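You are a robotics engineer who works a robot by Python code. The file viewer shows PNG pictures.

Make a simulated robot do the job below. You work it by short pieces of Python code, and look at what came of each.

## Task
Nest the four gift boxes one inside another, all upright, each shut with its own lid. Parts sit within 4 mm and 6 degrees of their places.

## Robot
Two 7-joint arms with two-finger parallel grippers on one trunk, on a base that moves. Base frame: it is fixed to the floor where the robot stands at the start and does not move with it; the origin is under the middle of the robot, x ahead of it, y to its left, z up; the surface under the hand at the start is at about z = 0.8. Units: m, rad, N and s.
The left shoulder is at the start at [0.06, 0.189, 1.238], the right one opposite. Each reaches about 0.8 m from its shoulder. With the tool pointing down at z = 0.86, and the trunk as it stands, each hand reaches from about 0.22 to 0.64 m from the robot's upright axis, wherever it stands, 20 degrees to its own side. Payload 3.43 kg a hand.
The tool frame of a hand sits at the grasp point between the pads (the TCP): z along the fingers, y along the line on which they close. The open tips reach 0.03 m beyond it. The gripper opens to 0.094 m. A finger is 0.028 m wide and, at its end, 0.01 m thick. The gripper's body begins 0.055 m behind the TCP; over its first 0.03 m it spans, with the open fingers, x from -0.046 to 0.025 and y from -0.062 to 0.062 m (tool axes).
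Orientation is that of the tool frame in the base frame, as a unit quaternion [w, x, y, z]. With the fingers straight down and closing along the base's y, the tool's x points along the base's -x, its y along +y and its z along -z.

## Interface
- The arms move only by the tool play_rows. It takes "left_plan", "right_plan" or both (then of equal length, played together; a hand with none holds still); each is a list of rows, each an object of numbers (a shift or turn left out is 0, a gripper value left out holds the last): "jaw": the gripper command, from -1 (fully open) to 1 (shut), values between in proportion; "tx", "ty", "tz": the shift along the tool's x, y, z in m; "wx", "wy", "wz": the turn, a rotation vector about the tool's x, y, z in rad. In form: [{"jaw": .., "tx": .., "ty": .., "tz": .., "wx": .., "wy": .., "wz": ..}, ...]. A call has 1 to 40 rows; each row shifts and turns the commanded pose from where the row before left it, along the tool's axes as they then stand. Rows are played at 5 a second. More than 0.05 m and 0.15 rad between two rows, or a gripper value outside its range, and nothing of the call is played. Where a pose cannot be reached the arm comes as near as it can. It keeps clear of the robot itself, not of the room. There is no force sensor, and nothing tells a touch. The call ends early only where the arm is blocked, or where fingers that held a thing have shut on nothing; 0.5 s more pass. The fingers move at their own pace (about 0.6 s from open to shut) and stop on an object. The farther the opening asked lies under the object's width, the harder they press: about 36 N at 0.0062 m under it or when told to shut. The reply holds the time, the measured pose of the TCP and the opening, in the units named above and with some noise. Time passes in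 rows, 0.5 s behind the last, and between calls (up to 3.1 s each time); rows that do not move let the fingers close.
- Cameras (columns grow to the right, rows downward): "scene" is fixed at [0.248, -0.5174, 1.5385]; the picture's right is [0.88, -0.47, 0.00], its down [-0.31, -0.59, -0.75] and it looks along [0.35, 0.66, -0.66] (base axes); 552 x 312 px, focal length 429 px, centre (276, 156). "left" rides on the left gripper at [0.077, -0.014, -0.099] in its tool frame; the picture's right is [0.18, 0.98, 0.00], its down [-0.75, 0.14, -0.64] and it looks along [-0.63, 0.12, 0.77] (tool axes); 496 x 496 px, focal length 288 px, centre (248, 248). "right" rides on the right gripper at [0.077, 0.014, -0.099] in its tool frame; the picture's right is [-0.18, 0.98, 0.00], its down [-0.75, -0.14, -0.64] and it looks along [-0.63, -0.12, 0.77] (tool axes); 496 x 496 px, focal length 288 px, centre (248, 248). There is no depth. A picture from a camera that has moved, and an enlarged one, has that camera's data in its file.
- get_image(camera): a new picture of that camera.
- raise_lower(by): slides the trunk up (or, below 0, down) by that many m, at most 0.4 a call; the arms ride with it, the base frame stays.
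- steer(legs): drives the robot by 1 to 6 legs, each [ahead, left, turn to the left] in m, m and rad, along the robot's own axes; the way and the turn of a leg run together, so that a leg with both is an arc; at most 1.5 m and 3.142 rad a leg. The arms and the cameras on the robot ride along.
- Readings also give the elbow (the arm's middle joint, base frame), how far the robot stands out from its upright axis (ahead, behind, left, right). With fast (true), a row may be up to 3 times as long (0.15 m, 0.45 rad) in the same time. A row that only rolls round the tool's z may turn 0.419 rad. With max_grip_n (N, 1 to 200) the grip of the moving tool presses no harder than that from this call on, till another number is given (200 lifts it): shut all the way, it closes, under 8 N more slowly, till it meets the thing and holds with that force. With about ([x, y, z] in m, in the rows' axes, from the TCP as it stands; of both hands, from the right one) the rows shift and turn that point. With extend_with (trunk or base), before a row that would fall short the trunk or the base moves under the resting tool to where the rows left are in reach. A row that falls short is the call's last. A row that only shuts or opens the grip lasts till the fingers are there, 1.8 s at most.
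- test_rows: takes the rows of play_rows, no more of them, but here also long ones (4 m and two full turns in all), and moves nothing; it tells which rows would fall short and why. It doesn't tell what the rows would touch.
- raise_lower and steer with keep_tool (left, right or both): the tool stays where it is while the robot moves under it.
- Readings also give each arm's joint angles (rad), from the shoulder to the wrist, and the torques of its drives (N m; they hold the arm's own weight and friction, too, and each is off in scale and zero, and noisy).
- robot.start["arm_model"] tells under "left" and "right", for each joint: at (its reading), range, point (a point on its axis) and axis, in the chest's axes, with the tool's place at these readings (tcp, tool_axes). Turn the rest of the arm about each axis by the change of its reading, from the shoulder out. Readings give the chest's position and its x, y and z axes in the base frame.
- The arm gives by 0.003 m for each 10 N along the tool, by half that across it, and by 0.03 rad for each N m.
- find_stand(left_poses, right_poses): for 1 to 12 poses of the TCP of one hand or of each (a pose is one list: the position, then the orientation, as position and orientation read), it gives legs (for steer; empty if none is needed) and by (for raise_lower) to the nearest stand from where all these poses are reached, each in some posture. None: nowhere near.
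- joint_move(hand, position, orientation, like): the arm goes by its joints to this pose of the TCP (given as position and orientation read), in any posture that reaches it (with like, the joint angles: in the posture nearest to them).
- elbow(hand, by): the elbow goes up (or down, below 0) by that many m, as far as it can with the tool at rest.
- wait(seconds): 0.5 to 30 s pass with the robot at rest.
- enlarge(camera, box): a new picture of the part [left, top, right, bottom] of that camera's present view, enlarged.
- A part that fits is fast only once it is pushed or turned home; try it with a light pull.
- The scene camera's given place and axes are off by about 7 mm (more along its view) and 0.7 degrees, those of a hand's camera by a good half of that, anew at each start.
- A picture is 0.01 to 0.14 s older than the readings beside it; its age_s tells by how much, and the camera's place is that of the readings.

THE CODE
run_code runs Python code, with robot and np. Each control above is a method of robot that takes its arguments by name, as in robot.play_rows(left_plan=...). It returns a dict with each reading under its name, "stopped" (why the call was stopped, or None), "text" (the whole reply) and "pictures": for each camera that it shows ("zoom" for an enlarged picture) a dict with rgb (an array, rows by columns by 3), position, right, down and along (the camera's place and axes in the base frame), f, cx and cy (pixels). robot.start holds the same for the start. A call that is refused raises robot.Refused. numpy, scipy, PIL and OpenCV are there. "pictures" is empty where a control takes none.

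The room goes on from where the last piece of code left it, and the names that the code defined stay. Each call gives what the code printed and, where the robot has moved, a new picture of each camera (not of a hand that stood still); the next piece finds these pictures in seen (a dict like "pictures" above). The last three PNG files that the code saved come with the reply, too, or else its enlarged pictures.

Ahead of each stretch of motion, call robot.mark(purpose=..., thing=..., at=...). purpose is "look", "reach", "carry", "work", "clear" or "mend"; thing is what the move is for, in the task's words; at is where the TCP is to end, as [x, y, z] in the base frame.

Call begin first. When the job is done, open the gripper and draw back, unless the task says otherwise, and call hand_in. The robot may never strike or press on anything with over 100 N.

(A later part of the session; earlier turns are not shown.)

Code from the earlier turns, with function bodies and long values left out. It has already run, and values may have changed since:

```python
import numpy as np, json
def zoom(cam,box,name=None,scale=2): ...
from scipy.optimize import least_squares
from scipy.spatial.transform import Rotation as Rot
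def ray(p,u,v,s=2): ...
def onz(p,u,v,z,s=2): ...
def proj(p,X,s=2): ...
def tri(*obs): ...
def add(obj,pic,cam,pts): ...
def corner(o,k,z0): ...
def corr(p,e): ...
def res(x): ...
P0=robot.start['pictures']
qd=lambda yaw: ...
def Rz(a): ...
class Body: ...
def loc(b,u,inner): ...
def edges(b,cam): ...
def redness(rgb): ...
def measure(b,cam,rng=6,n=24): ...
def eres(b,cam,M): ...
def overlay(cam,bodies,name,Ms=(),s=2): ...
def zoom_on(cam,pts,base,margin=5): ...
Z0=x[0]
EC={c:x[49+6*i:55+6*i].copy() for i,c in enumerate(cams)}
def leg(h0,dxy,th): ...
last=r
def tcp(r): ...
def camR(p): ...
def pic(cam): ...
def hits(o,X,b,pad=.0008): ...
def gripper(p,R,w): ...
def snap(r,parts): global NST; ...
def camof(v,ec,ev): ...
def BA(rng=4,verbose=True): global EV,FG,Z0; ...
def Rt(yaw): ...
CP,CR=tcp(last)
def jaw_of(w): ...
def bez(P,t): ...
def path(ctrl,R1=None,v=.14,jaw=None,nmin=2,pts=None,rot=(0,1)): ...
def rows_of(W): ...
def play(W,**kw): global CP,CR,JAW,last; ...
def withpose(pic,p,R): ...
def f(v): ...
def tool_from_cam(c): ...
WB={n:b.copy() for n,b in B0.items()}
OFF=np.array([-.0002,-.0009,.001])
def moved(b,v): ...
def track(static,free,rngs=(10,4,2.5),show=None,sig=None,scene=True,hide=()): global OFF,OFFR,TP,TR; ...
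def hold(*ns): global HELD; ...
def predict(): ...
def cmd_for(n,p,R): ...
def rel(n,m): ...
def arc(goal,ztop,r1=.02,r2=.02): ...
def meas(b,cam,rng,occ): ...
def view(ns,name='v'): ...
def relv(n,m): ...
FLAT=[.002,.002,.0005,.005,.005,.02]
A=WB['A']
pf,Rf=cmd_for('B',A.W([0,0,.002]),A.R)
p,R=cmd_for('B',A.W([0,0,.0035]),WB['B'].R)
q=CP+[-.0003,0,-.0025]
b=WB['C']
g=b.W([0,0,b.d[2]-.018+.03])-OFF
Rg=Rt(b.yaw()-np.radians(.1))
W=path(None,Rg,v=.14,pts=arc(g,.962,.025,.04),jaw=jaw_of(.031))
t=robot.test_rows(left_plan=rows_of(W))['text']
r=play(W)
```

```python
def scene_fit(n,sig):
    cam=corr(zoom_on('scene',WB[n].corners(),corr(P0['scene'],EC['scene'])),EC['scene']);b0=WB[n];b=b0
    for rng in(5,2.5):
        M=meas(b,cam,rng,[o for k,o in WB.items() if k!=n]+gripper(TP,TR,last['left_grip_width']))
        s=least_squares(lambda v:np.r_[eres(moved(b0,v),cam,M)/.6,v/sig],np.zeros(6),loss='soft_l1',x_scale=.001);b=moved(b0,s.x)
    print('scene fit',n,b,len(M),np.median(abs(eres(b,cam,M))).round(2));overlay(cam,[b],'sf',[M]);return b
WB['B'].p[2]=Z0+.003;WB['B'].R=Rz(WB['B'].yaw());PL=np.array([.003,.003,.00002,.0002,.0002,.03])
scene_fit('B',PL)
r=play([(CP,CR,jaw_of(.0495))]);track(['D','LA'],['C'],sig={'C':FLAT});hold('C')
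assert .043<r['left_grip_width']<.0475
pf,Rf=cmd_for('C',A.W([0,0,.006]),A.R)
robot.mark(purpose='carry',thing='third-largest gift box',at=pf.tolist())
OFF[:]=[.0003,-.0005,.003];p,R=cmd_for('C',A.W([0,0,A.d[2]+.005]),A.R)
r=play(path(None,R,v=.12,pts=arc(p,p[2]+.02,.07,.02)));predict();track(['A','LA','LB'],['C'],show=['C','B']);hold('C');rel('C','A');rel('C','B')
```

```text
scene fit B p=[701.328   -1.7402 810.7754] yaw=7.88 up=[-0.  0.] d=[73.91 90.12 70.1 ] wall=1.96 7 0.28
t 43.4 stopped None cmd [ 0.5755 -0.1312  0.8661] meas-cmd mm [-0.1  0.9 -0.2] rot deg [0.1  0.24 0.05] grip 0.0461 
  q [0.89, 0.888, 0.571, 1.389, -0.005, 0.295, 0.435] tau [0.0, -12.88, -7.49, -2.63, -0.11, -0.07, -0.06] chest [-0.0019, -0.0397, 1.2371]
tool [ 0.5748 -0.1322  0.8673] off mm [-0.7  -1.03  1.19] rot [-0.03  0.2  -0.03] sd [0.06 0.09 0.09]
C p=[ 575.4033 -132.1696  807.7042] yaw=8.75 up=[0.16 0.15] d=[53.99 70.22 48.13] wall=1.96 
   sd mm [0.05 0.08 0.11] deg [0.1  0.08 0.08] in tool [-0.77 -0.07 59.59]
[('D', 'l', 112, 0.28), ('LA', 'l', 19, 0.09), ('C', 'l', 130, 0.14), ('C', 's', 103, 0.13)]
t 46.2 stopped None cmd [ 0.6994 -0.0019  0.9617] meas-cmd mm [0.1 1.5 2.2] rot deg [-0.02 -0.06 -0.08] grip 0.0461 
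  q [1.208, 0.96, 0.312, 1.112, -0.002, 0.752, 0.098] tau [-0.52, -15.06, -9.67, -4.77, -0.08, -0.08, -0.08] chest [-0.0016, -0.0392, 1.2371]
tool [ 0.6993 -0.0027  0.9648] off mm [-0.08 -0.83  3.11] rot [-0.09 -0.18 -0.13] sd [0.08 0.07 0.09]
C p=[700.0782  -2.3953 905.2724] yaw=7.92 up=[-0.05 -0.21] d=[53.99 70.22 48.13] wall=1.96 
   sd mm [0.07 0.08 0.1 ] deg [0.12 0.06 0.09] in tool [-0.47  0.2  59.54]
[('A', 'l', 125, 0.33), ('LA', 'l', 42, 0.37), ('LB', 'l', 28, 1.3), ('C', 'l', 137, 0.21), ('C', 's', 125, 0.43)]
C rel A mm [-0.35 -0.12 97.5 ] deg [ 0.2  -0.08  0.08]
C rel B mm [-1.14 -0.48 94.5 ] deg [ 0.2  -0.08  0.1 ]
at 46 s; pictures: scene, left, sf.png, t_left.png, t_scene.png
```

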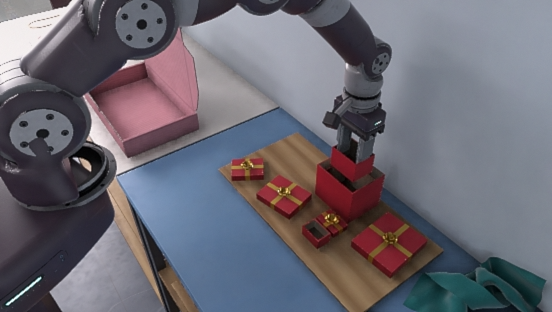

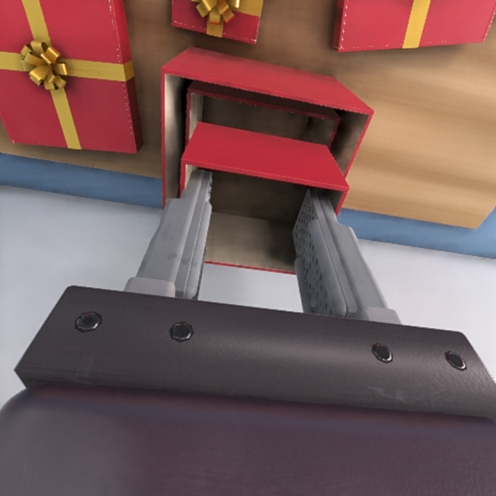

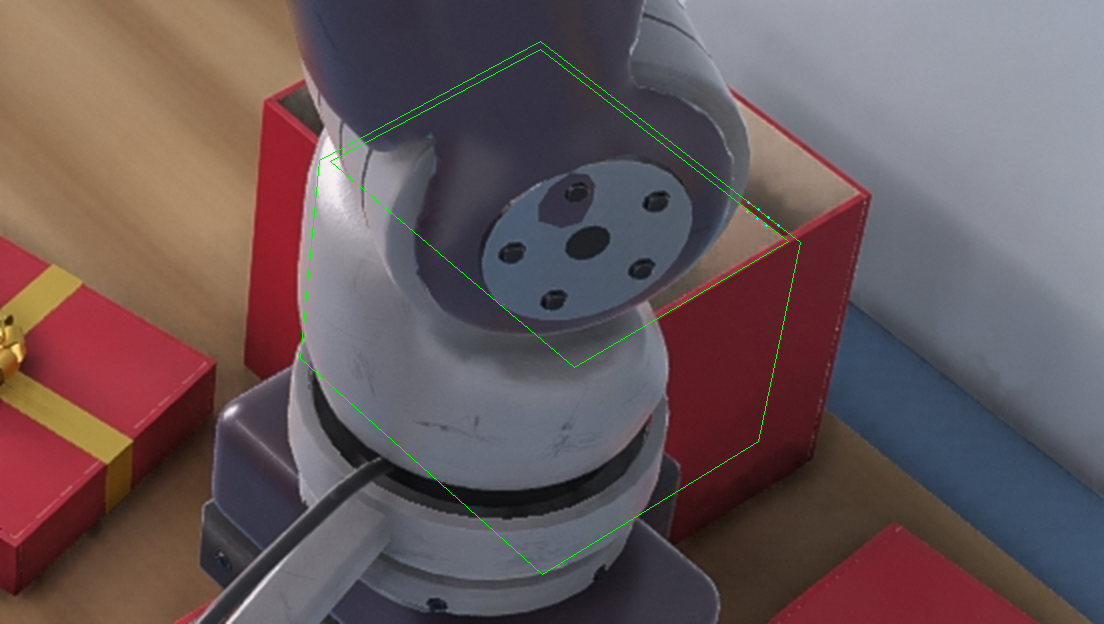

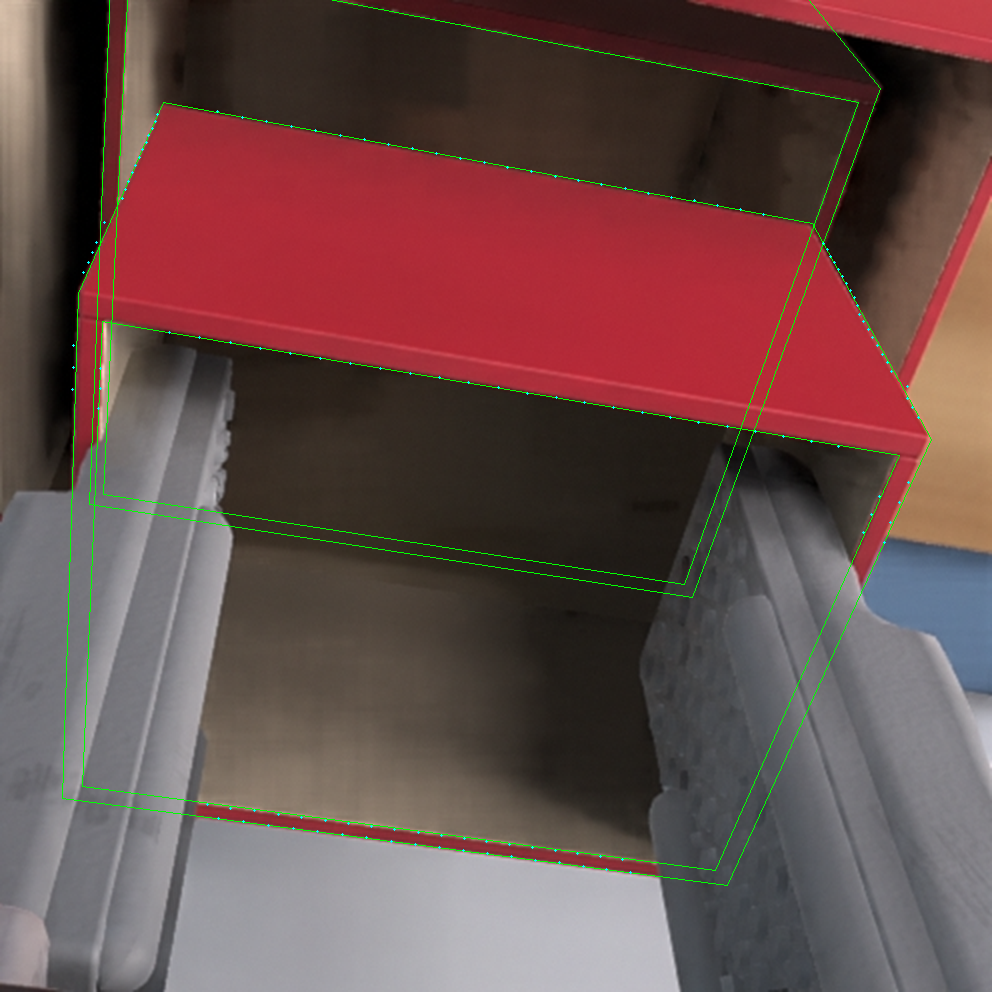

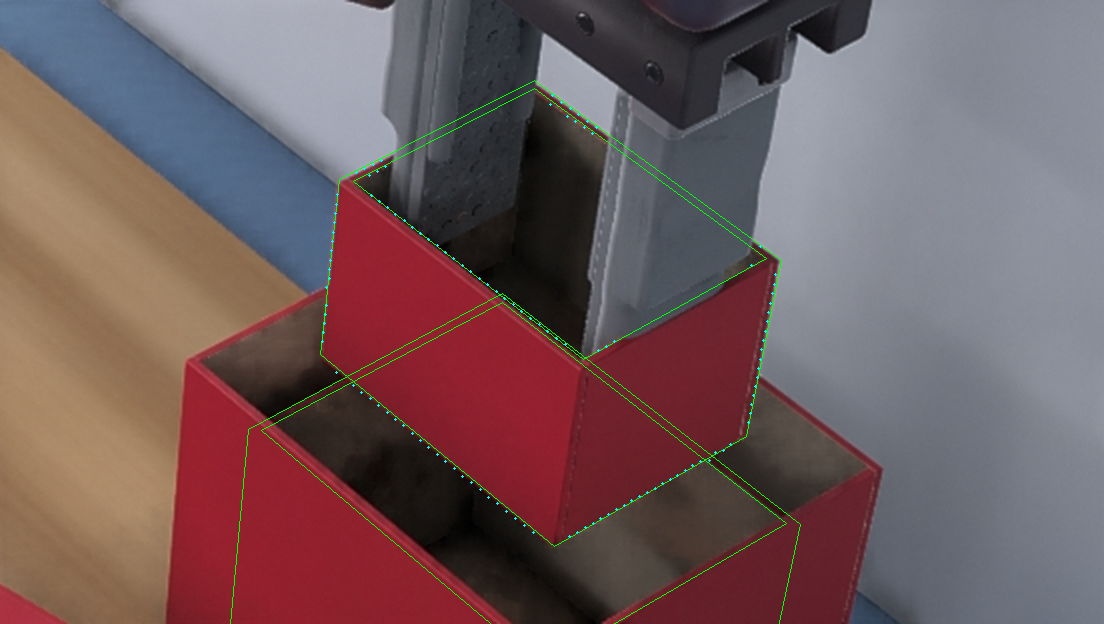

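```python
OFF[:]=[.0002,-.0006,.0027];tgt=(A.p+WB['B'].p)/2;tgt[2]=Z0+.0062
p,R=cmd_for('C',tgt,WB['C'].R)
r=play(path([p],CR,v=.06));predict();track(['A','B','LA'],[]);predict();rel('C','A');rel('C','B');view(['C','B','A'])
```

```text
t 48.0 stopped None cmd [ 0.6998 -0.0017  0.8708] meas-cmd mm [1.  1.8 1.7] rot deg [-0.02 -0.06 -0.08] grip 0.0461 
  q [1.208, 1.206, 0.311, 0.953, -0.003, 0.667, 0.099] tau [-0.11, -15.31, -8.88, -4.38, -0.09, -0.24, -0.1] chest [-0.0014, -0.0391, 1.2371]
tool [ 0.7008 -0.0026  0.8734] off mm [ 1.04 -0.87  2.54] rot [-0.03 -0.15 -0.13] sd [0.05 0.04 0.06]
[('A', 'l', 121, 0.16), ('B', 'l', 48, 1.34), ('LA', 'l', 16, 0.35)]
C rel A mm [ 1.17 -0.13  6.04] deg [ 0.27 -0.06  0.08]
C rel B mm [ 0.39 -0.49  3.04] deg [ 0.27 -0.06  0.1 ]
at 48 s; pictures: scene, left, vl.png, vs.png
```

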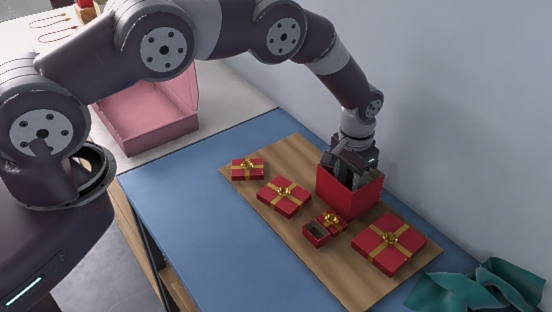

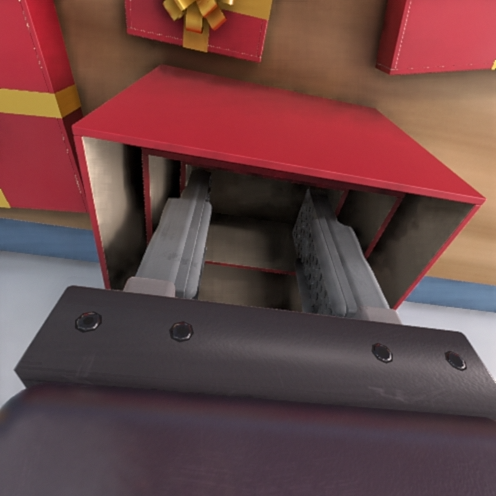

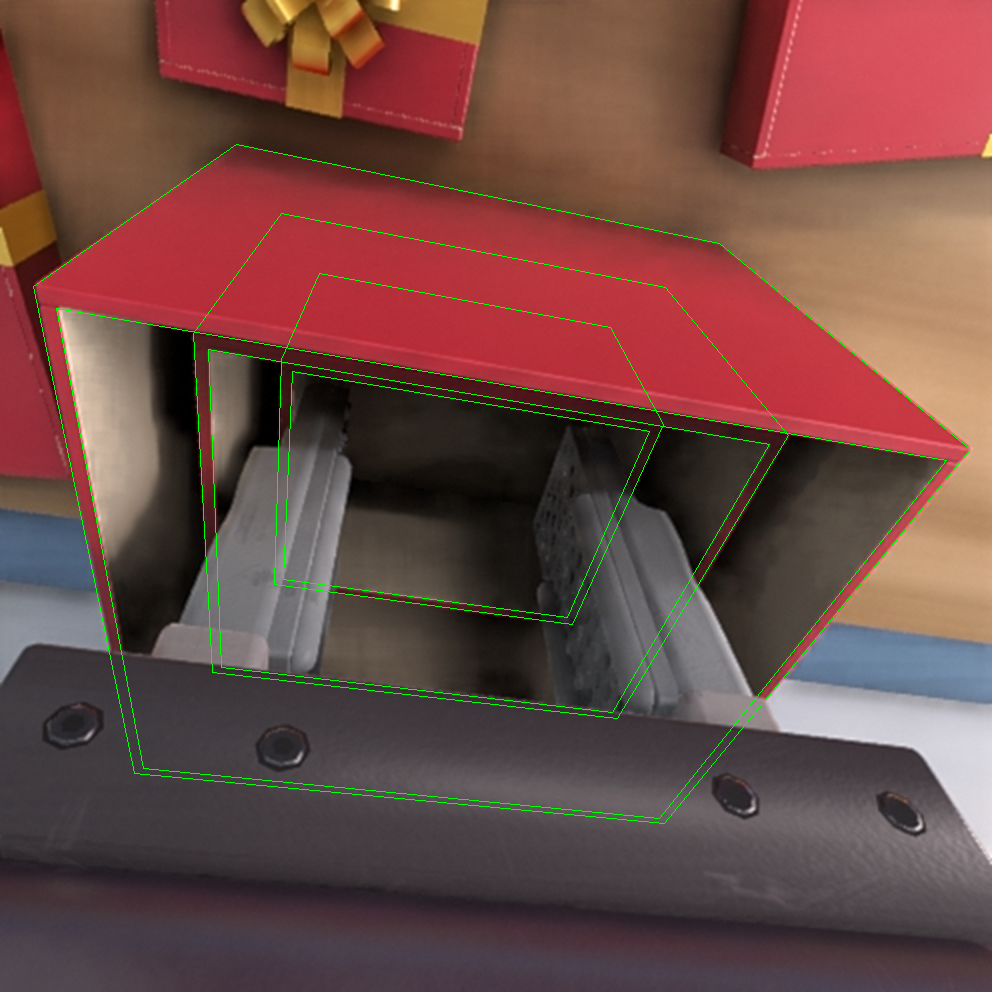

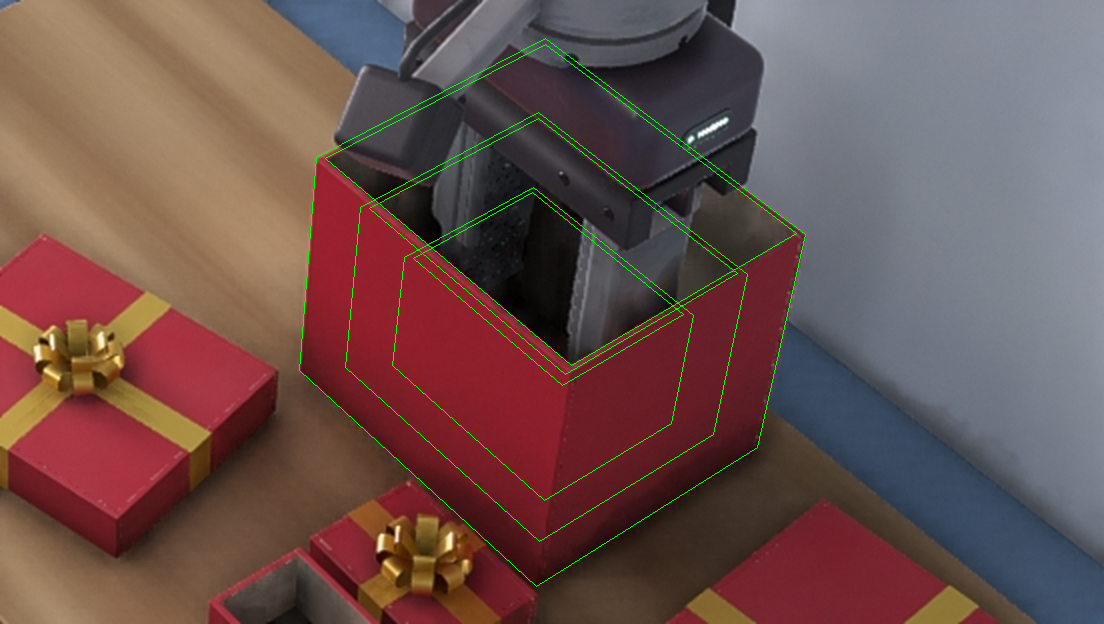

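```python
def path(ctrl,R1=None,v=.14,jaw=None,nmin=2,pts=None,rot=(0,1),jw=(0,.67)):
    if pts is None: pts=np.array([bez([CP]+list(ctrl),t) for t in np.linspace(0,1,200)])
    s=np.r_[0,np.cumsum(np.linalg.norm(np.diff(pts,axis=0),axis=1))];R1=CR if R1 is None else R1
    w=Rot.from_matrix(CR.T@R1).as_rotvec();n=int(np.clip(np.ceil(max(s[-1]/v,np.linalg.norm(w)/.57/(rot[1]-rot[0]))*5),nmin,40));out=[]
    sm=lambda t:(lambda u:u*u*(3-2*u))(np.clip(t,0,1))
    def tr(t,a=.2):
        t=np.clip(t,0,1);return (t*t/(2*a) if t<a else (1-a)-(1-t)**2/(2*a) if t>1-a else t-a/2)/(1-a)
    for i in range(1,n+1):
        u=sm(i/n);p=np.array([np.interp(u*s[-1],s,pts[:,k]) for k in range(3)])
        out.append((p,CR@Rot.from_rotvec(w*tr((i/n-rot[0])/(rot[1]-rot[0]))).as_matrix(),None if jaw is None or i/n<jw[0] else jaw))
    return out
robot.mark(purpose='clear',thing='third-largest gift box',at=CP.tolist())
r=play([(CP,CR,jaw_of(.033))]);HELD={};WB['C'].R=Rz(WB['C'].yaw());WB['C'].p[2]=Z0+.006
b=WB['D'];OFF[:]=[-.0005,-.001,.0016];g=b.W([0,0,b.d[2]-.015+.03])-OFF;Rg=Rt(b.yaw()-np.pi/2)
W=path(None,Rg,v=.14,pts=arc(g,.96,.022,.04),jaw=jaw_of(.003),rot=(.15,.82),jw=(.15,));t=robot.test_rows(left_plan=rows_of(W))['text'];print(len(W),t)
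assert r['left_grip_width']<.038 and 'every row' in t
robot.mark(purpose='reach',thing='smallest gift box',at=g.tolist())
r=play(W);track(['D','LA','LD','A'],[]);print('tool rel D',(TP-b.p)@b.R*1000);view(['D'])
```

```text
t 48.8 stopped None cmd [ 0.6998 -0.0017  0.8708] meas-cmd mm [0.6 1.4 1.8] rot deg [0.09 0.06 0.04] grip 0.0327 
  q [1.206, 1.206, 0.309, 0.953, -0.007, 0.67, 0.103] tau [-0.05, -15.97, -8.85, -4.18, -0.03, -0.1, -0.1] chest [-0.0014, -0.0391, 1.2371]
21 every row is in reach
t 53.3 stopped None cmd [ 0.5815 -0.061   0.847 ] meas-cmd mm [-0.   1.5  2.3] rot deg [ 0.15  0.17 -0.08] grip 0.0025 
  q [1.066, 0.953, 0.545, 1.401, -0.01, 0.244, -1.321] tau [-0.33, -12.92, -7.31, -2.81, -0.07, -0.18, -0.1] chest [-0.0013, -0.0403, 1.2397]
tool [ 0.5814 -0.062   0.8486] off mm [-0.12 -1.01  1.54] rot [-0.04 -0.06 -0.05] sd [0.04 0.05 0.08]
[('D', 'l', 122, 0.15), ('LA', 'l', 8, 1.45), ('LD', 'l', 60, 0.44), ('A', 'l', 23, 0.14)]
tool rel D [ 0.3792 -0.0652 40.8182]
at 53 s; pictures: scene, left, vl.png, vs.png
```

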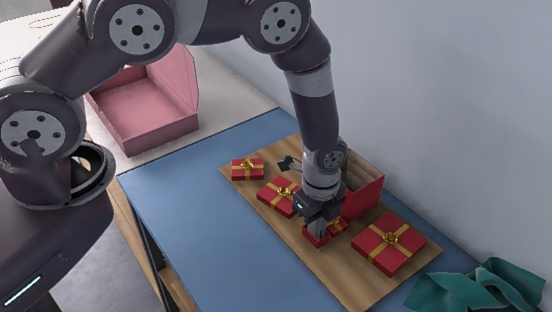

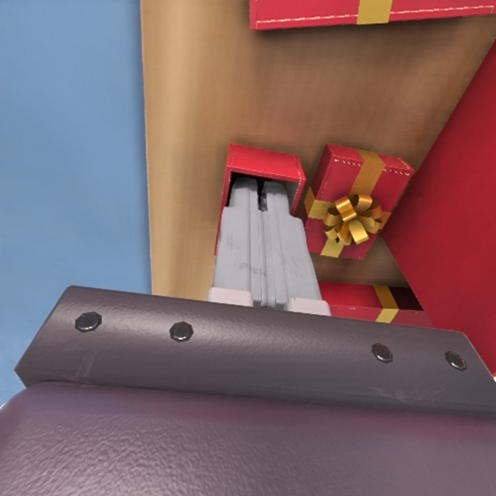

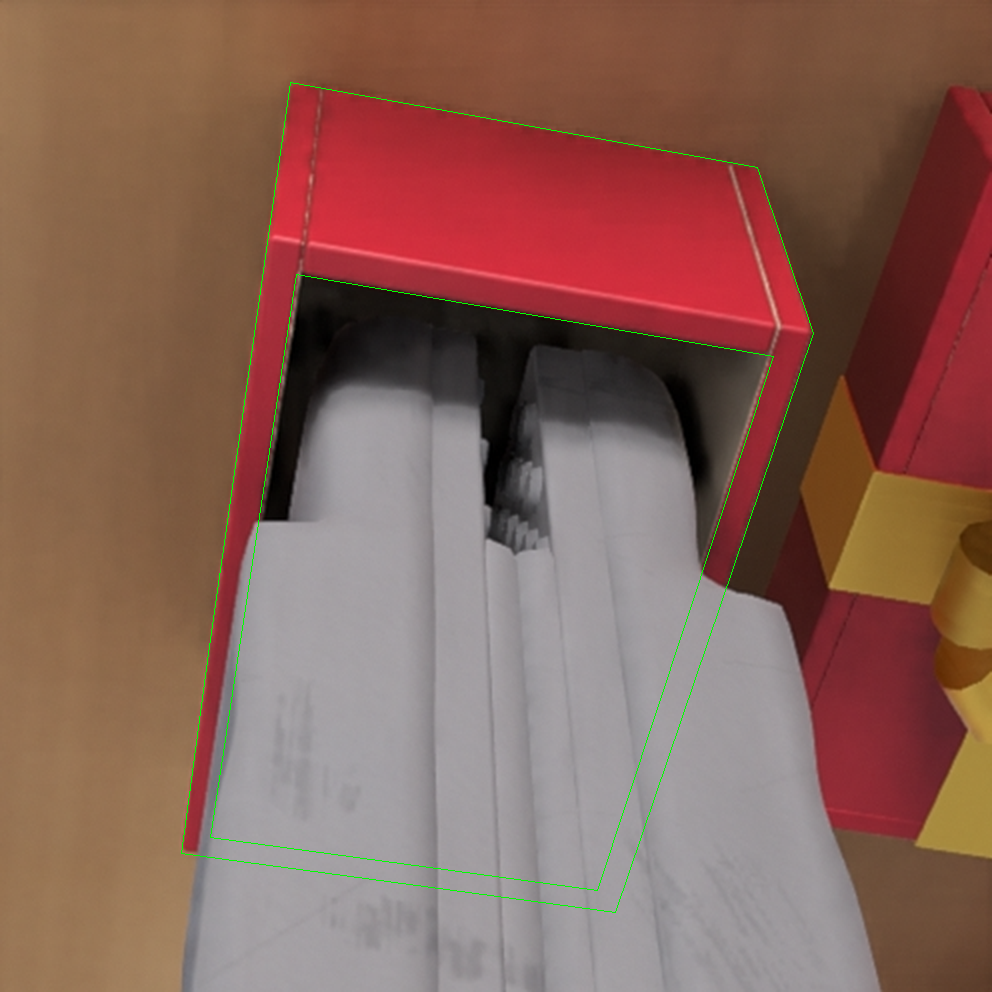

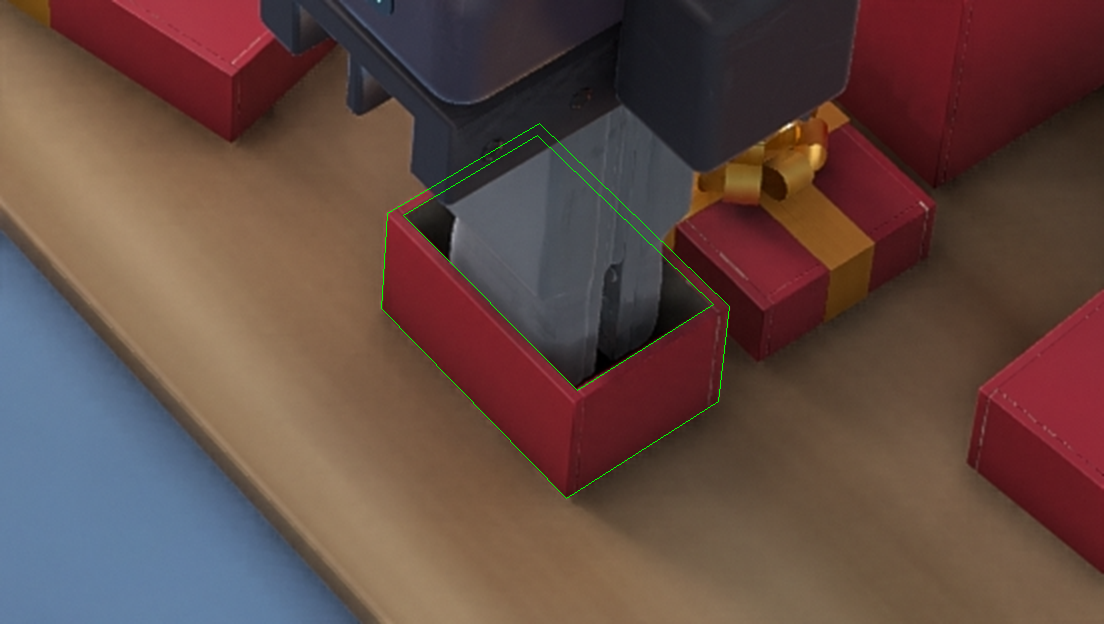

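```python
r=play([(CP,CR,jaw_of(.0135))]);track(['A','LB','LA'],['D','LD'],sig={'D':FLAT,'LD':PL});hold('D')
assert .008<r['left_grip_width']<.0118
pf,Rf=cmd_for('D',A.W([0,0,.009]),A.R)
robot.mark(purpose='carry',thing='smallest gift box',at=pf.tolist())
OFF[:]=[.0005,-.0008,.003];p,R=cmd_for('D',A.W([.0007,0,A.d[2]+.004]),A.R)
r=play(path(None,R,v=.11,pts=arc(p,p[2]+.02,.06,.02)));predict();track(['A','LB'],['D','B','C'],sig={'B':PL,'C':PL},show=['C','B','D']);hold('D');rel('B','A');rel('C','B');rel('D','C')
```

```text
t 53.8 stopped None cmd [ 0.5815 -0.061   0.847 ] meas-cmd mm [-0.   1.7  2. ] rot deg [-0.06 -0.25 -0.08] grip 0.0103 
  q [1.068, 0.949, 0.548, 1.405, 0.002, 0.234, -1.335] tau [0.07, -12.97, -7.58, -2.57, -0.04, -0.08, -0.11] chest [-0.0014, -0.0403, 1.2397]
tool [ 0.5813 -0.0613  0.8489] off mm [-0.18 -0.37  1.83] rot [-0.06 -0.11 -0.09] sd [0.08 0.1  0.16]
D p=[581.3879 -61.3269 807.7282] yaw=7.96 up=[ 0.   -0.06] d=[33.99 50.03 25.88] wall=1.96 
   sd mm [0.08 0.07 0.13] deg [0.11 0.16 0.12] in tool [ 0.04 -0.01 41.14]
LD p=[628.0432 -49.8372 807.7724] yaw=7.53 up=[0. 0.] d=[40.01 55.95 14.33] wall=0.00 
   sd mm [0.07 0.07 0.02] deg [0.01 0.01 0.11] in tool [ 5.05 47.78 41.18]
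[('A', 'l', 23, 0.14), ('LB', 'l', 18, 0.3), ('LA', 'l', 6, 0.21), ('D', 'l', 89, 0.18), ('LD', 'l', 57, 0.16), ('D', 's', 76, 0.16), ('LD', 's', 24, 0.54)]
t 56.5 stopped None cmd [ 0.7005 -0.0013  0.9423] meas-cmd mm [0.9 1.4 0.4] rot deg [-0.04  0.24  0.04] grip 0.0103 
  q [1.21, 1.038, 0.274, 1.096, 0.002, 0.735, -1.475] tau [0.22, -15.42, -9.76, -5.19, -0.04, -0.07, -0.17] chest [-0.0013, -0.0402, 1.2397]
tool [ 0.701  -0.0025  0.9441] off mm [ 0.46 -1.21  1.81] rot [ 0.04  0.27 -0.02] sd [0.07 0.05 0.07]
D p=[700.4161  -1.9841 903.5976] yaw=7.96 up=[ 0.86 -0.29] d=[33.99 50.03 25.88] wall=1.96 
   sd mm [0.06 0.05 0.08] deg [0.08 0.15 0.13] in tool [ 0.58 -0.32 40.47]
B p=[701.1241  -1.7822 810.7834] yaw=7.88 up=[-0. -0.] d=[73.91 90.12 70.1 ] wall=1.96 
   sd mm [0.05 0.05 0.02] deg [0.01 0.01 0.08] in tool [  0.65   0.85 133.28]
C p=[701.8436  -2.6301 813.7772] yaw=7.76 up=[-0. -0.] d=[53.99 70.22 48.13] wall=1.96 
   sd mm [0.04 0.04 0.02] deg [0.01 0.01 0.09] in tool [ -0.29   1.43 130.29]
[('A', 'l', 160, 0.17), ('LB', 'l', 30, 0.87), ('D', 'l', 88, 0.19), ('B', 'l', 98, 0.36), ('C', 'l', 71, 0.14), ('D', 's', 87, 0.51), ('B', 's', 38, 0.55), ('C', 's', 48, 0.42)]
B rel A mm [0.77 0.35 3.01] deg [-0.   -0.    0.04]
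C rel B mm [ 0.6  -0.94  2.99] deg [-0.    0.   -0.11]
D rel C mm [-1.33  0.83 89.82] deg [0.41 0.81 0.2 ]
at 56 s; pictures: scene, left, t_left.png, t_scene.png
```

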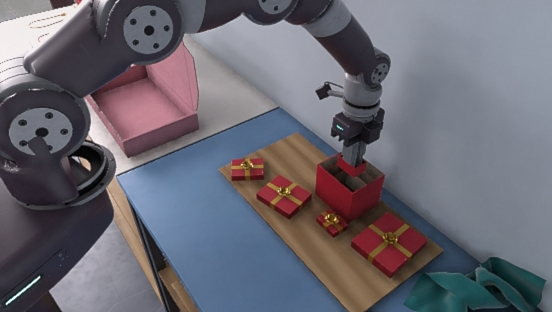

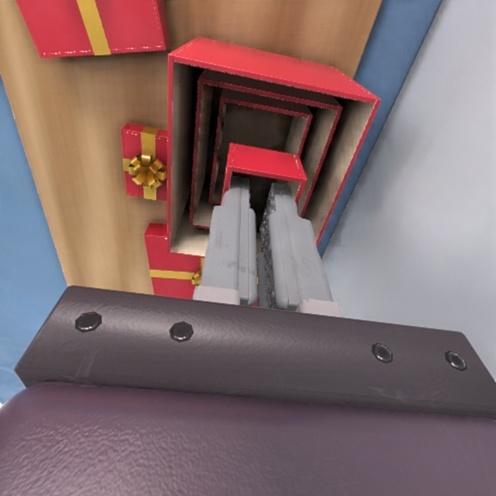

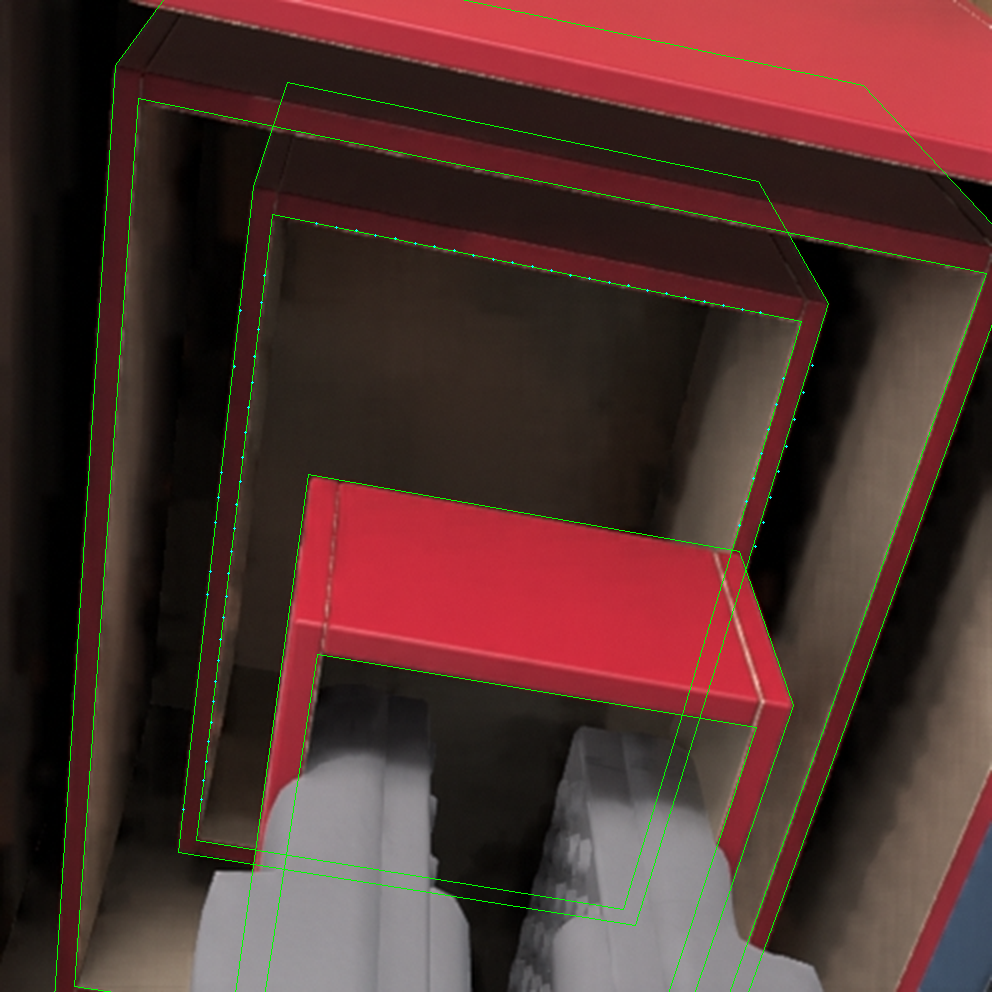

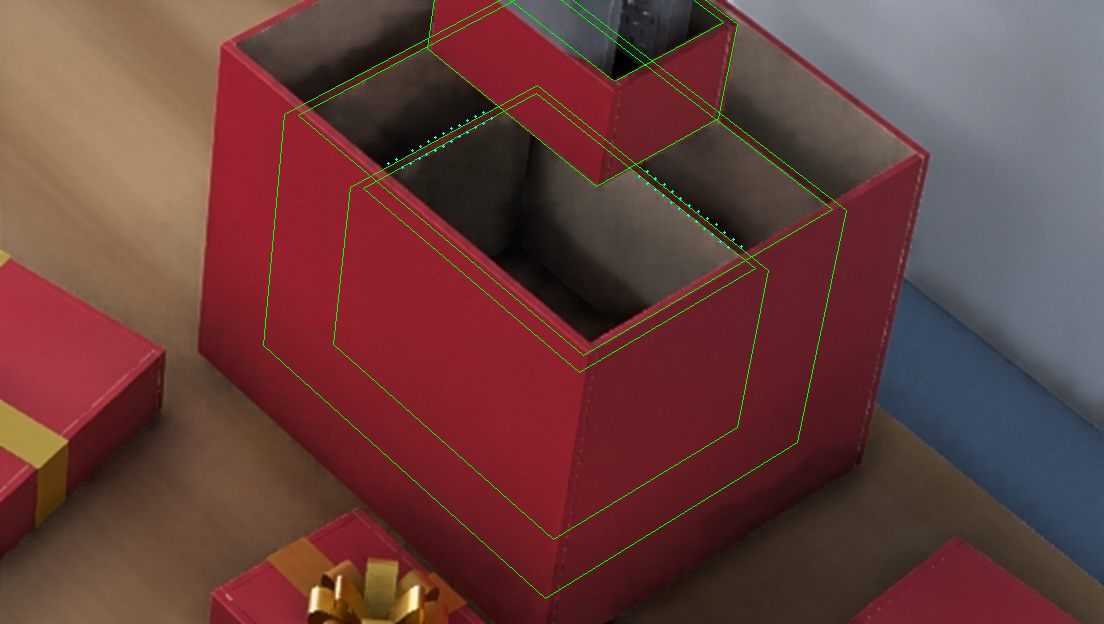

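```python
HELD['D']=(np.array([.0002,-.0001,.0411]),Rt(-np.pi/2).T@Rz(np.radians(.08)));predict()
OFF[:]=[.0009,-.001,.002];p,R=cmd_for('D',A.W([.0007,-.0003,.0091]),WB['D'].R)
r=play(path([p],CR,v=.055));predict();track(['A','LD'],[]);predict();rel('D','A');rel('D','C');view(['D','C','B','A'])
```

```text
t 58.3 stopped None cmd [ 0.7006 -0.0016  0.856 ] meas-cmd mm [0.  1.1 1.3] rot deg [0.05 0.16 0.04] grip 0.0103 
  q [1.211, 1.274, 0.267, 0.935, 0.002, 0.663, -1.478] tau [0.31, -15.61, -8.85, -4.47, -0.05, -0.13, -0.13] chest [-0.001, -0.0401, 1.2397]
tool [ 0.7008 -0.0015  0.8587] off mm [0.21 0.15 2.68] rot [ 0.15  0.2  -0.13] sd [0.04 0.04 0.07]
[('A', 'l', 107, 0.39), ('LD', 'l', 30, 0.18)]
D rel A mm [0.24 1.   9.78] deg [ 0.12  0.19 -0.07]
D rel C mm [-1.13  1.59  3.78] deg [0.12 0.19 0.01]
at 58 s; pictures: scene, left, vl.png, vs.png
```

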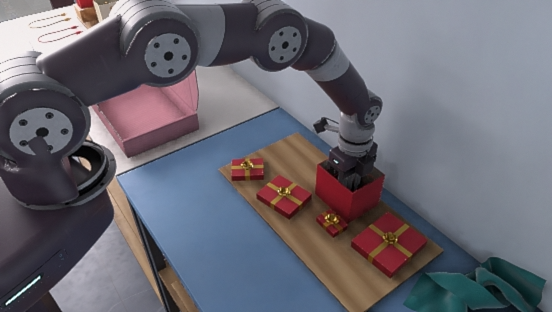

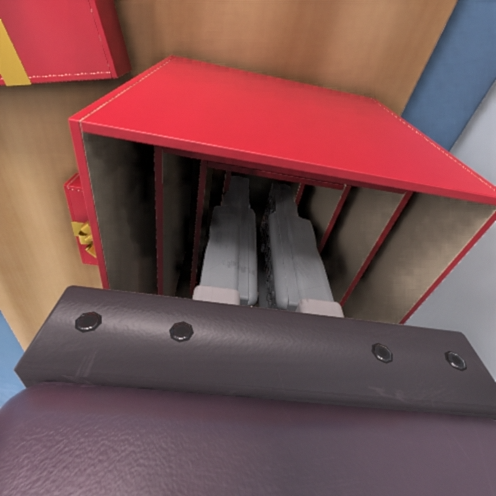

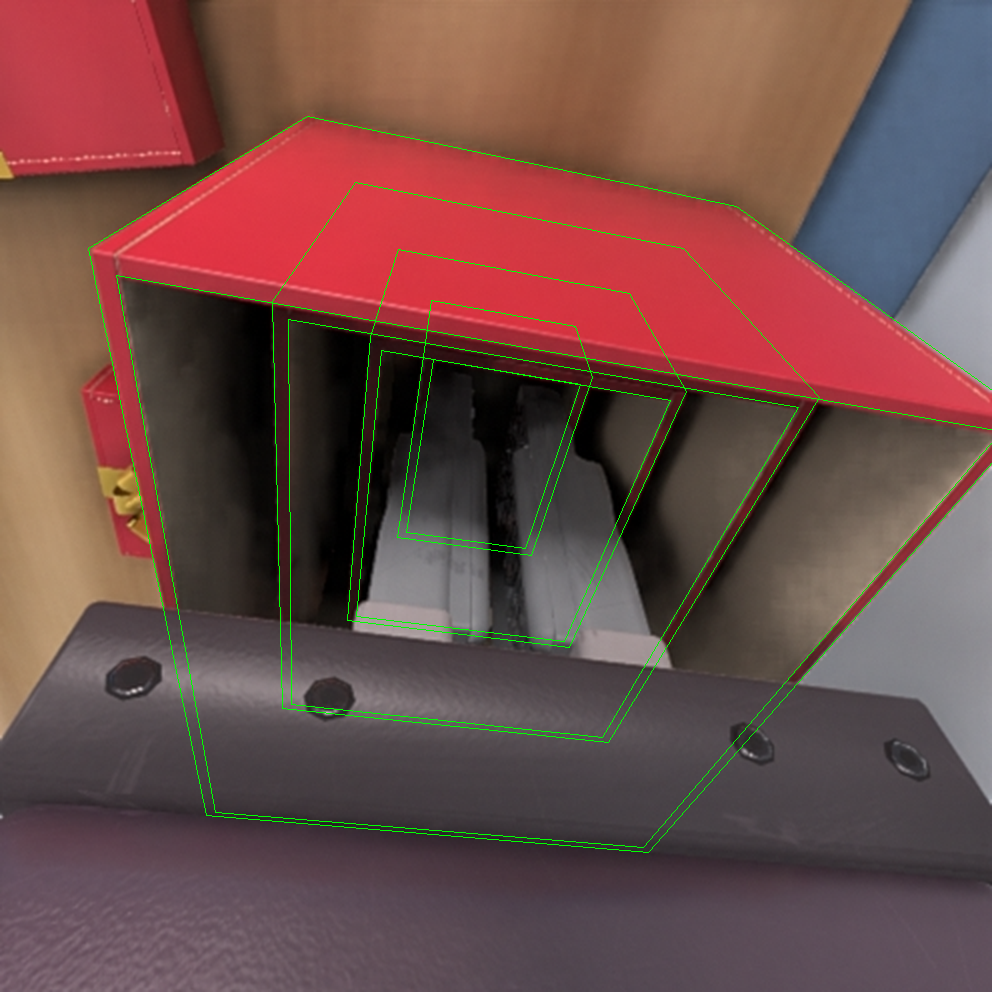

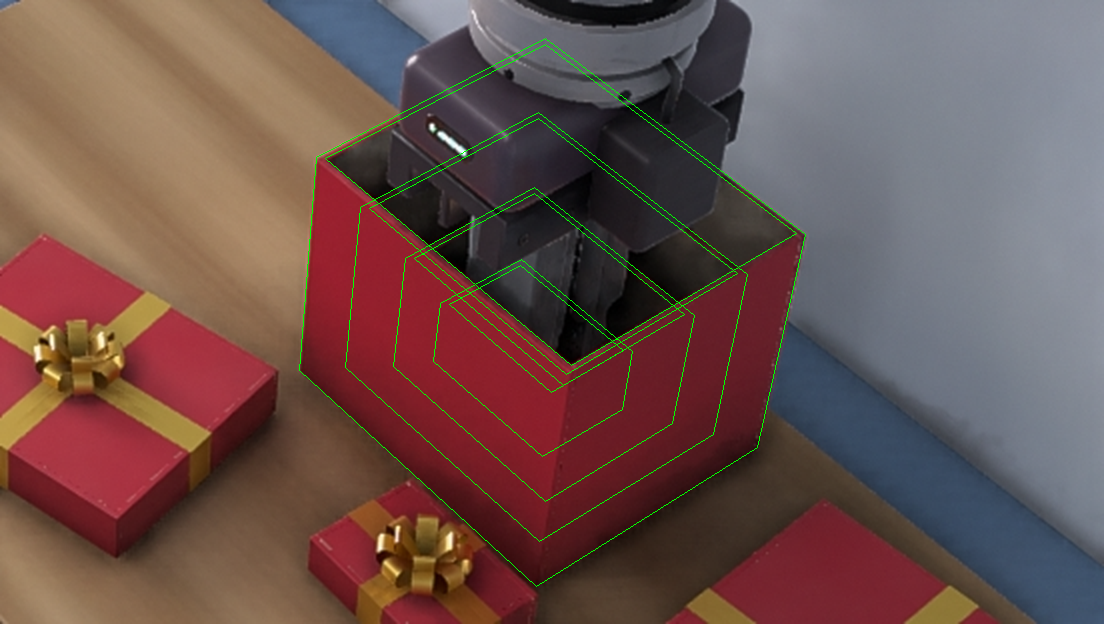

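```python
q=CP+[.0008,-.0012,-.0005]
r=play([(q,CR,None)]);predict();track(['A','LD'],[]);predict();rel('D','A');rel('D','C')
assert abs(relv('D','C')[:2]).max()<.0018 and relv('D','A')[2]<.0102
robot.mark(purpose='clear',thing='smallest gift box',at=CP.tolist())
r=play([(CP,CR,jaw_of(.003))]);HELD={};WB['D'].R=Rz(WB['D'].yaw());WB['D'].p[2]=Z0+.009
b=WB['LD'];OFF[:]=[.0001,-.001,.0018];g=b.W([0,0,b.d[2]+.032])-OFF;Rg=Rt(b.yaw()-np.radians(.1))
W=path(None,Rg,v=.12,pts=arc(g,.957,.022,.022),jaw=jaw_of(.042),rot=(.17,.72),jw=(.45,));t=robot.test_rows(left_plan=rows_of(W))['text'];print(len(W),t)
assert r['left_grip_width']<.005 and 'every row' in t and not r['stopped']
robot.mark(purpose='reach',thing='lid of the smallest gift box',at=g.tolist())
r=play(W);track(['LA','LB','LD','A'],[]);print('tool rel LD',(TP-b.p)@b.R*1000);view(['LD'])
```

```text
t 58.8 stopped None cmd [ 0.7014 -0.0028  0.8555] meas-cmd mm [-0.5  2.   1.9] rot deg [0.05 0.16 0.04] grip 0.0103 
  q [1.21, 1.278, 0.265, 0.932, 0.002, 0.667, -1.475] tau [-0.34, -15.7, -9.06, -4.46, -0.04, -0.08, -0.12] chest [-0.001, -0.0401, 1.2397]
tool [ 0.7013 -0.0026  0.8581] off mm [-0.09  0.19  2.58] rot [ 0.18  0.19 -0.12] sd [0.04 0.04 0.07]
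[('A', 'l', 106, 0.35), ('LD', 'l', 27, 0.16)]
D rel A mm [ 0.58 -0.19  9.18] deg [ 0.14  0.17 -0.05]
D rel C mm [-0.78  0.39  3.17] deg [0.14 0.17 0.03]
t 59.4 stopped None cmd [ 0.7014 -0.0028  0.8555] meas-cmd mm [-0.2  2.   1.4] rot deg [-0.04  0.24  0.04] grip 0.0043 
  q [1.208, 1.283, 0.262, 0.927, 0.002, 0.67, -1.473] tau [-0.13, -16.26, -8.94, -3.95, -0.03, -0.14, -0.14] chest [-0.001, -0.0401, 1.2397]
25 every row is in reach
t 64.7 stopped None cmd [ 0.6279 -0.0488  0.8523] meas-cmd mm [0.9 1.2 1.2] rot deg [-0.01  0.11  0.14] grip 0.0422 
  q [1.107, 1.037, 0.469, 1.237, 0.0, 0.398, 0.194] tau [0.19, -14.62, -8.08, -3.21, -0.01, -0.16, -0.18] chest [-0.0012, -0.0403, 1.2397]
tool [ 0.6277 -0.0498  0.8541] off mm [-0.28 -0.99  1.76] rot [-0.16 -0.01 -0.04] sd [0.1  0.06 0.11]
[('LA', 'l', 22, 0.24), ('LB', 'l', 40, 0.3), ('LD', 'l', 37, 0.17), ('A', 'l', 26, 0.31)]
tool rel LD [-0.3712  0.0634 46.2897]
at 65 s; pictures: scene, left, vl.png, vs.png
```

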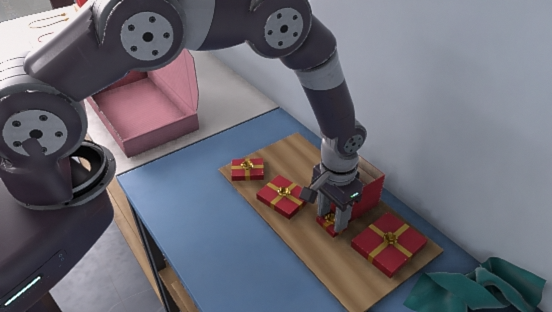

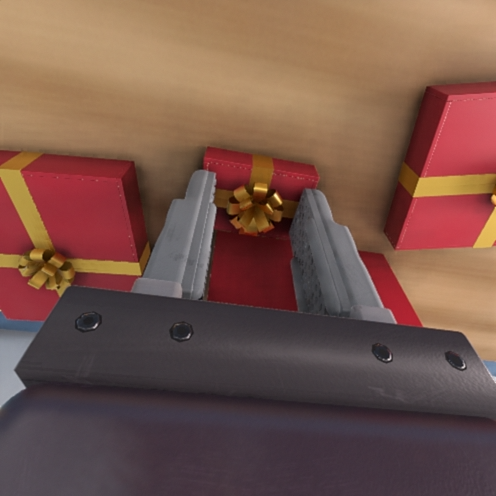

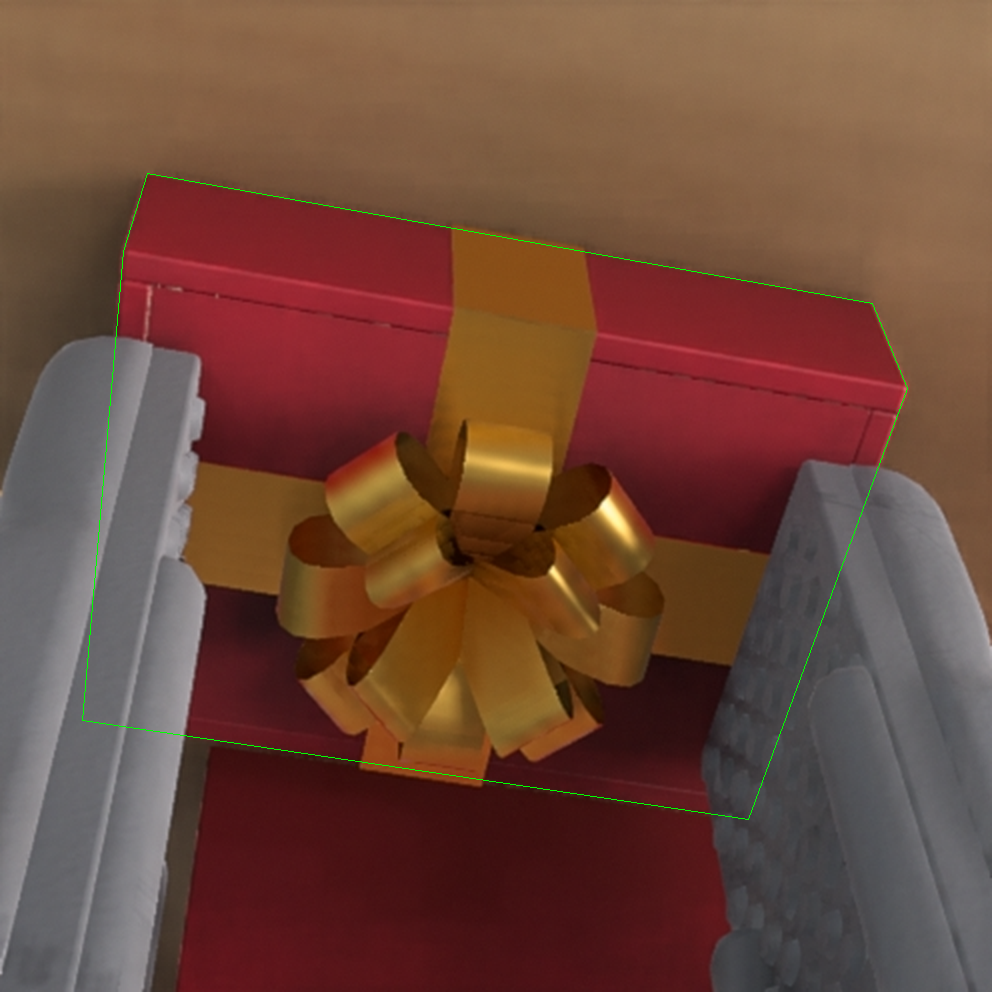

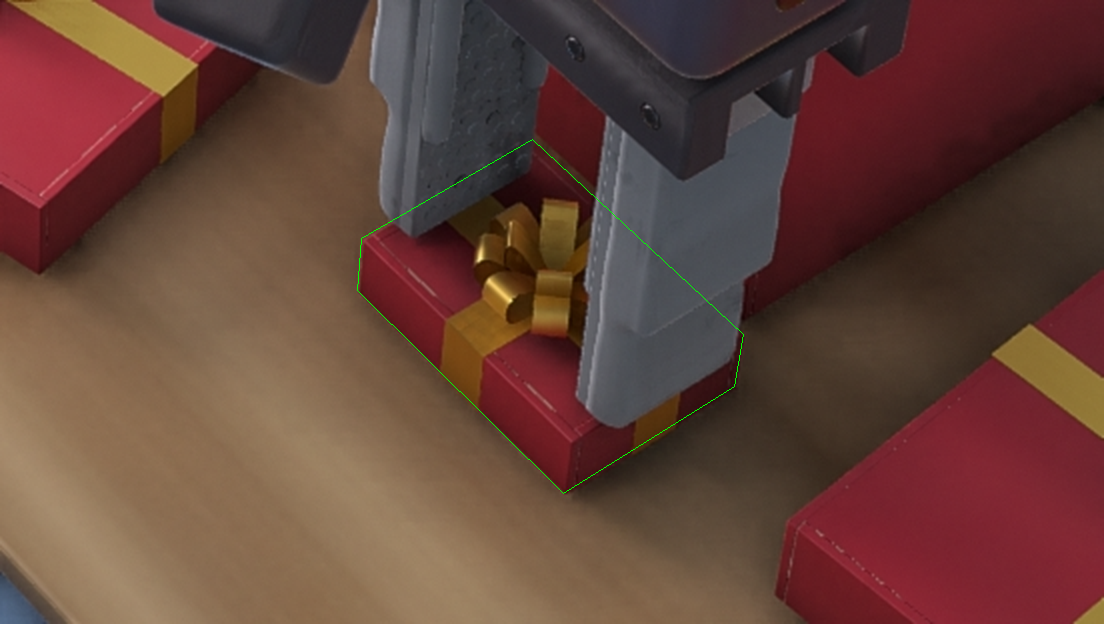

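```python
ONB=[.002,.002,.0001,.002,.002,.02]
r=play([(CP,CR,1.0)],max_grip_n=25);track(['LA','LB','A'],['LD'],sig={'LD':ONB});hold('LD')
assert .021<r['left_grip_width']<.027
D=WB['D'];pf,Rf=cmd_for('LD',D.W([0,0,.0136]),D.R)
robot.mark(purpose='carry',thing='lid of the smallest gift box',at=pf.tolist())
OFF[:]=[.0003,-.0008,.0026];p,R=cmd_for('LD',np.r_[D.p[:2],Z0+.096],D.R)
r=play(path(None,R,v=.09,pts=arc(p,p[2]+.018,.022,.018)));predict();track(['A','LA'],['D','B','C'],sig={'B':PL,'C':PL,'D':PL},show=['D','C']);predict();rel('B','A');rel('C','B');rel('D','C');rel('LD','D')
```

```text
t 65.9 stopped None cmd [ 0.6279 -0.0488  0.8523] meas-cmd mm [0.5 1.3 1.7] rot deg [-0.11 -0.01  0.14] grip 0.0236 
  q [1.107, 1.035, 0.471, 1.239, 0.005, 0.394, 0.187] tau [0.16, -13.95, -7.87, -3.24, 0.05, -0.16, -0.15] chest [-0.0014, -0.0404, 1.2397]
tool [ 0.6275 -0.0499  0.8544] off mm [-0.4  -1.1   2.13] rot [-0.17 -0.04  0.  ] sd [0.1 0.1 0.1]
LD p=[627.9337 -50.0113 807.7811] yaw=7.54 up=[ 0.02 -0.02] d=[40.01 55.95 14.33] wall=0.00 
   sd mm [0.06 0.07 0.08] deg [0.11 0.11 0.1 ] in tool [-0.37  0.02 46.65]
[('LA', 'l', 22, 0.08), ('LB', 'l', 40, 0.14), ('A', 'l', 18, 0.18), ('LD', 'l', 48, 0.07), ('LD', 's', 43, 0.1)]
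t 68.5 stopped None cmd [ 0.7003 -0.0015  0.9478] meas-cmd mm [-0.3  1.6  1.1] rot deg [ 0.02  0.02 -0.11] grip 0.0236 
  q [1.21, 1.011, 0.298, 1.094, 0.002, 0.737, 0.087] tau [-0.06, -15.82, -9.36, -4.14, -0.03, -0.16, -0.13] chest [-0.0011, -0.0402, 1.2397]
tool [ 0.6998 -0.0022  0.9497] off mm [-0.51 -0.78  1.85] rot [-0.05  0.18 -0.25] sd [0.08 0.07 0.06]
D p=[701.3723  -2.2758 816.773 ] yaw=7.94 up=[0. 0.] d=[33.99 50.03 25.88] wall=1.96 
   sd mm [0.04 0.04 0.02] deg [0.01 0.01 0.11] in tool [ -1.95  -0.13 132.9 ]
B p=[701.0844  -1.8141 810.7921] yaw=7.92 up=[-0. -0.] d=[73.91 90.12 70.1 ] wall=1.96 
   sd mm [0.05 0.05 0.02] deg [0.01 0.01 0.08] in tool [ -1.75   0.37 138.88]
C p=[701.8103  -2.5023 813.7755] yaw=7.77 up=[-0.  0.] d=[53.99 70.22 48.13] wall=1.96 
   sd mm [0.04 0.05 0.02] deg [0.01 0.01 0.11] in tool [ -2.37  -0.41 135.89]
[('A', 'l', 176, 0.21), ('LA', 'l', 41, 0.31), ('D', 'l', 70, 0.14), ('B', 'l', 104, 0.61), ('C', 'l', 57, 0.24), ('D', 's', 54, 0.32), ('B', 's', 33, 0.56), ('C', 's', 41, 0.6)]
B rel A mm [0.72 0.32 3.02] deg [ 0.   -0.    0.08]
C rel B mm [ 0.62 -0.78  2.98] deg [-0.   -0.   -0.15]
D rel C mm [-0.4   0.28  3.  ] deg [0.   0.   0.17]
LD rel D mm [-1.33  0.23 86.25] deg [ 0.15  0.2  -0.4 ]
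at 69 s; pictures: scene, left, t_left.png, t_scene.png
```

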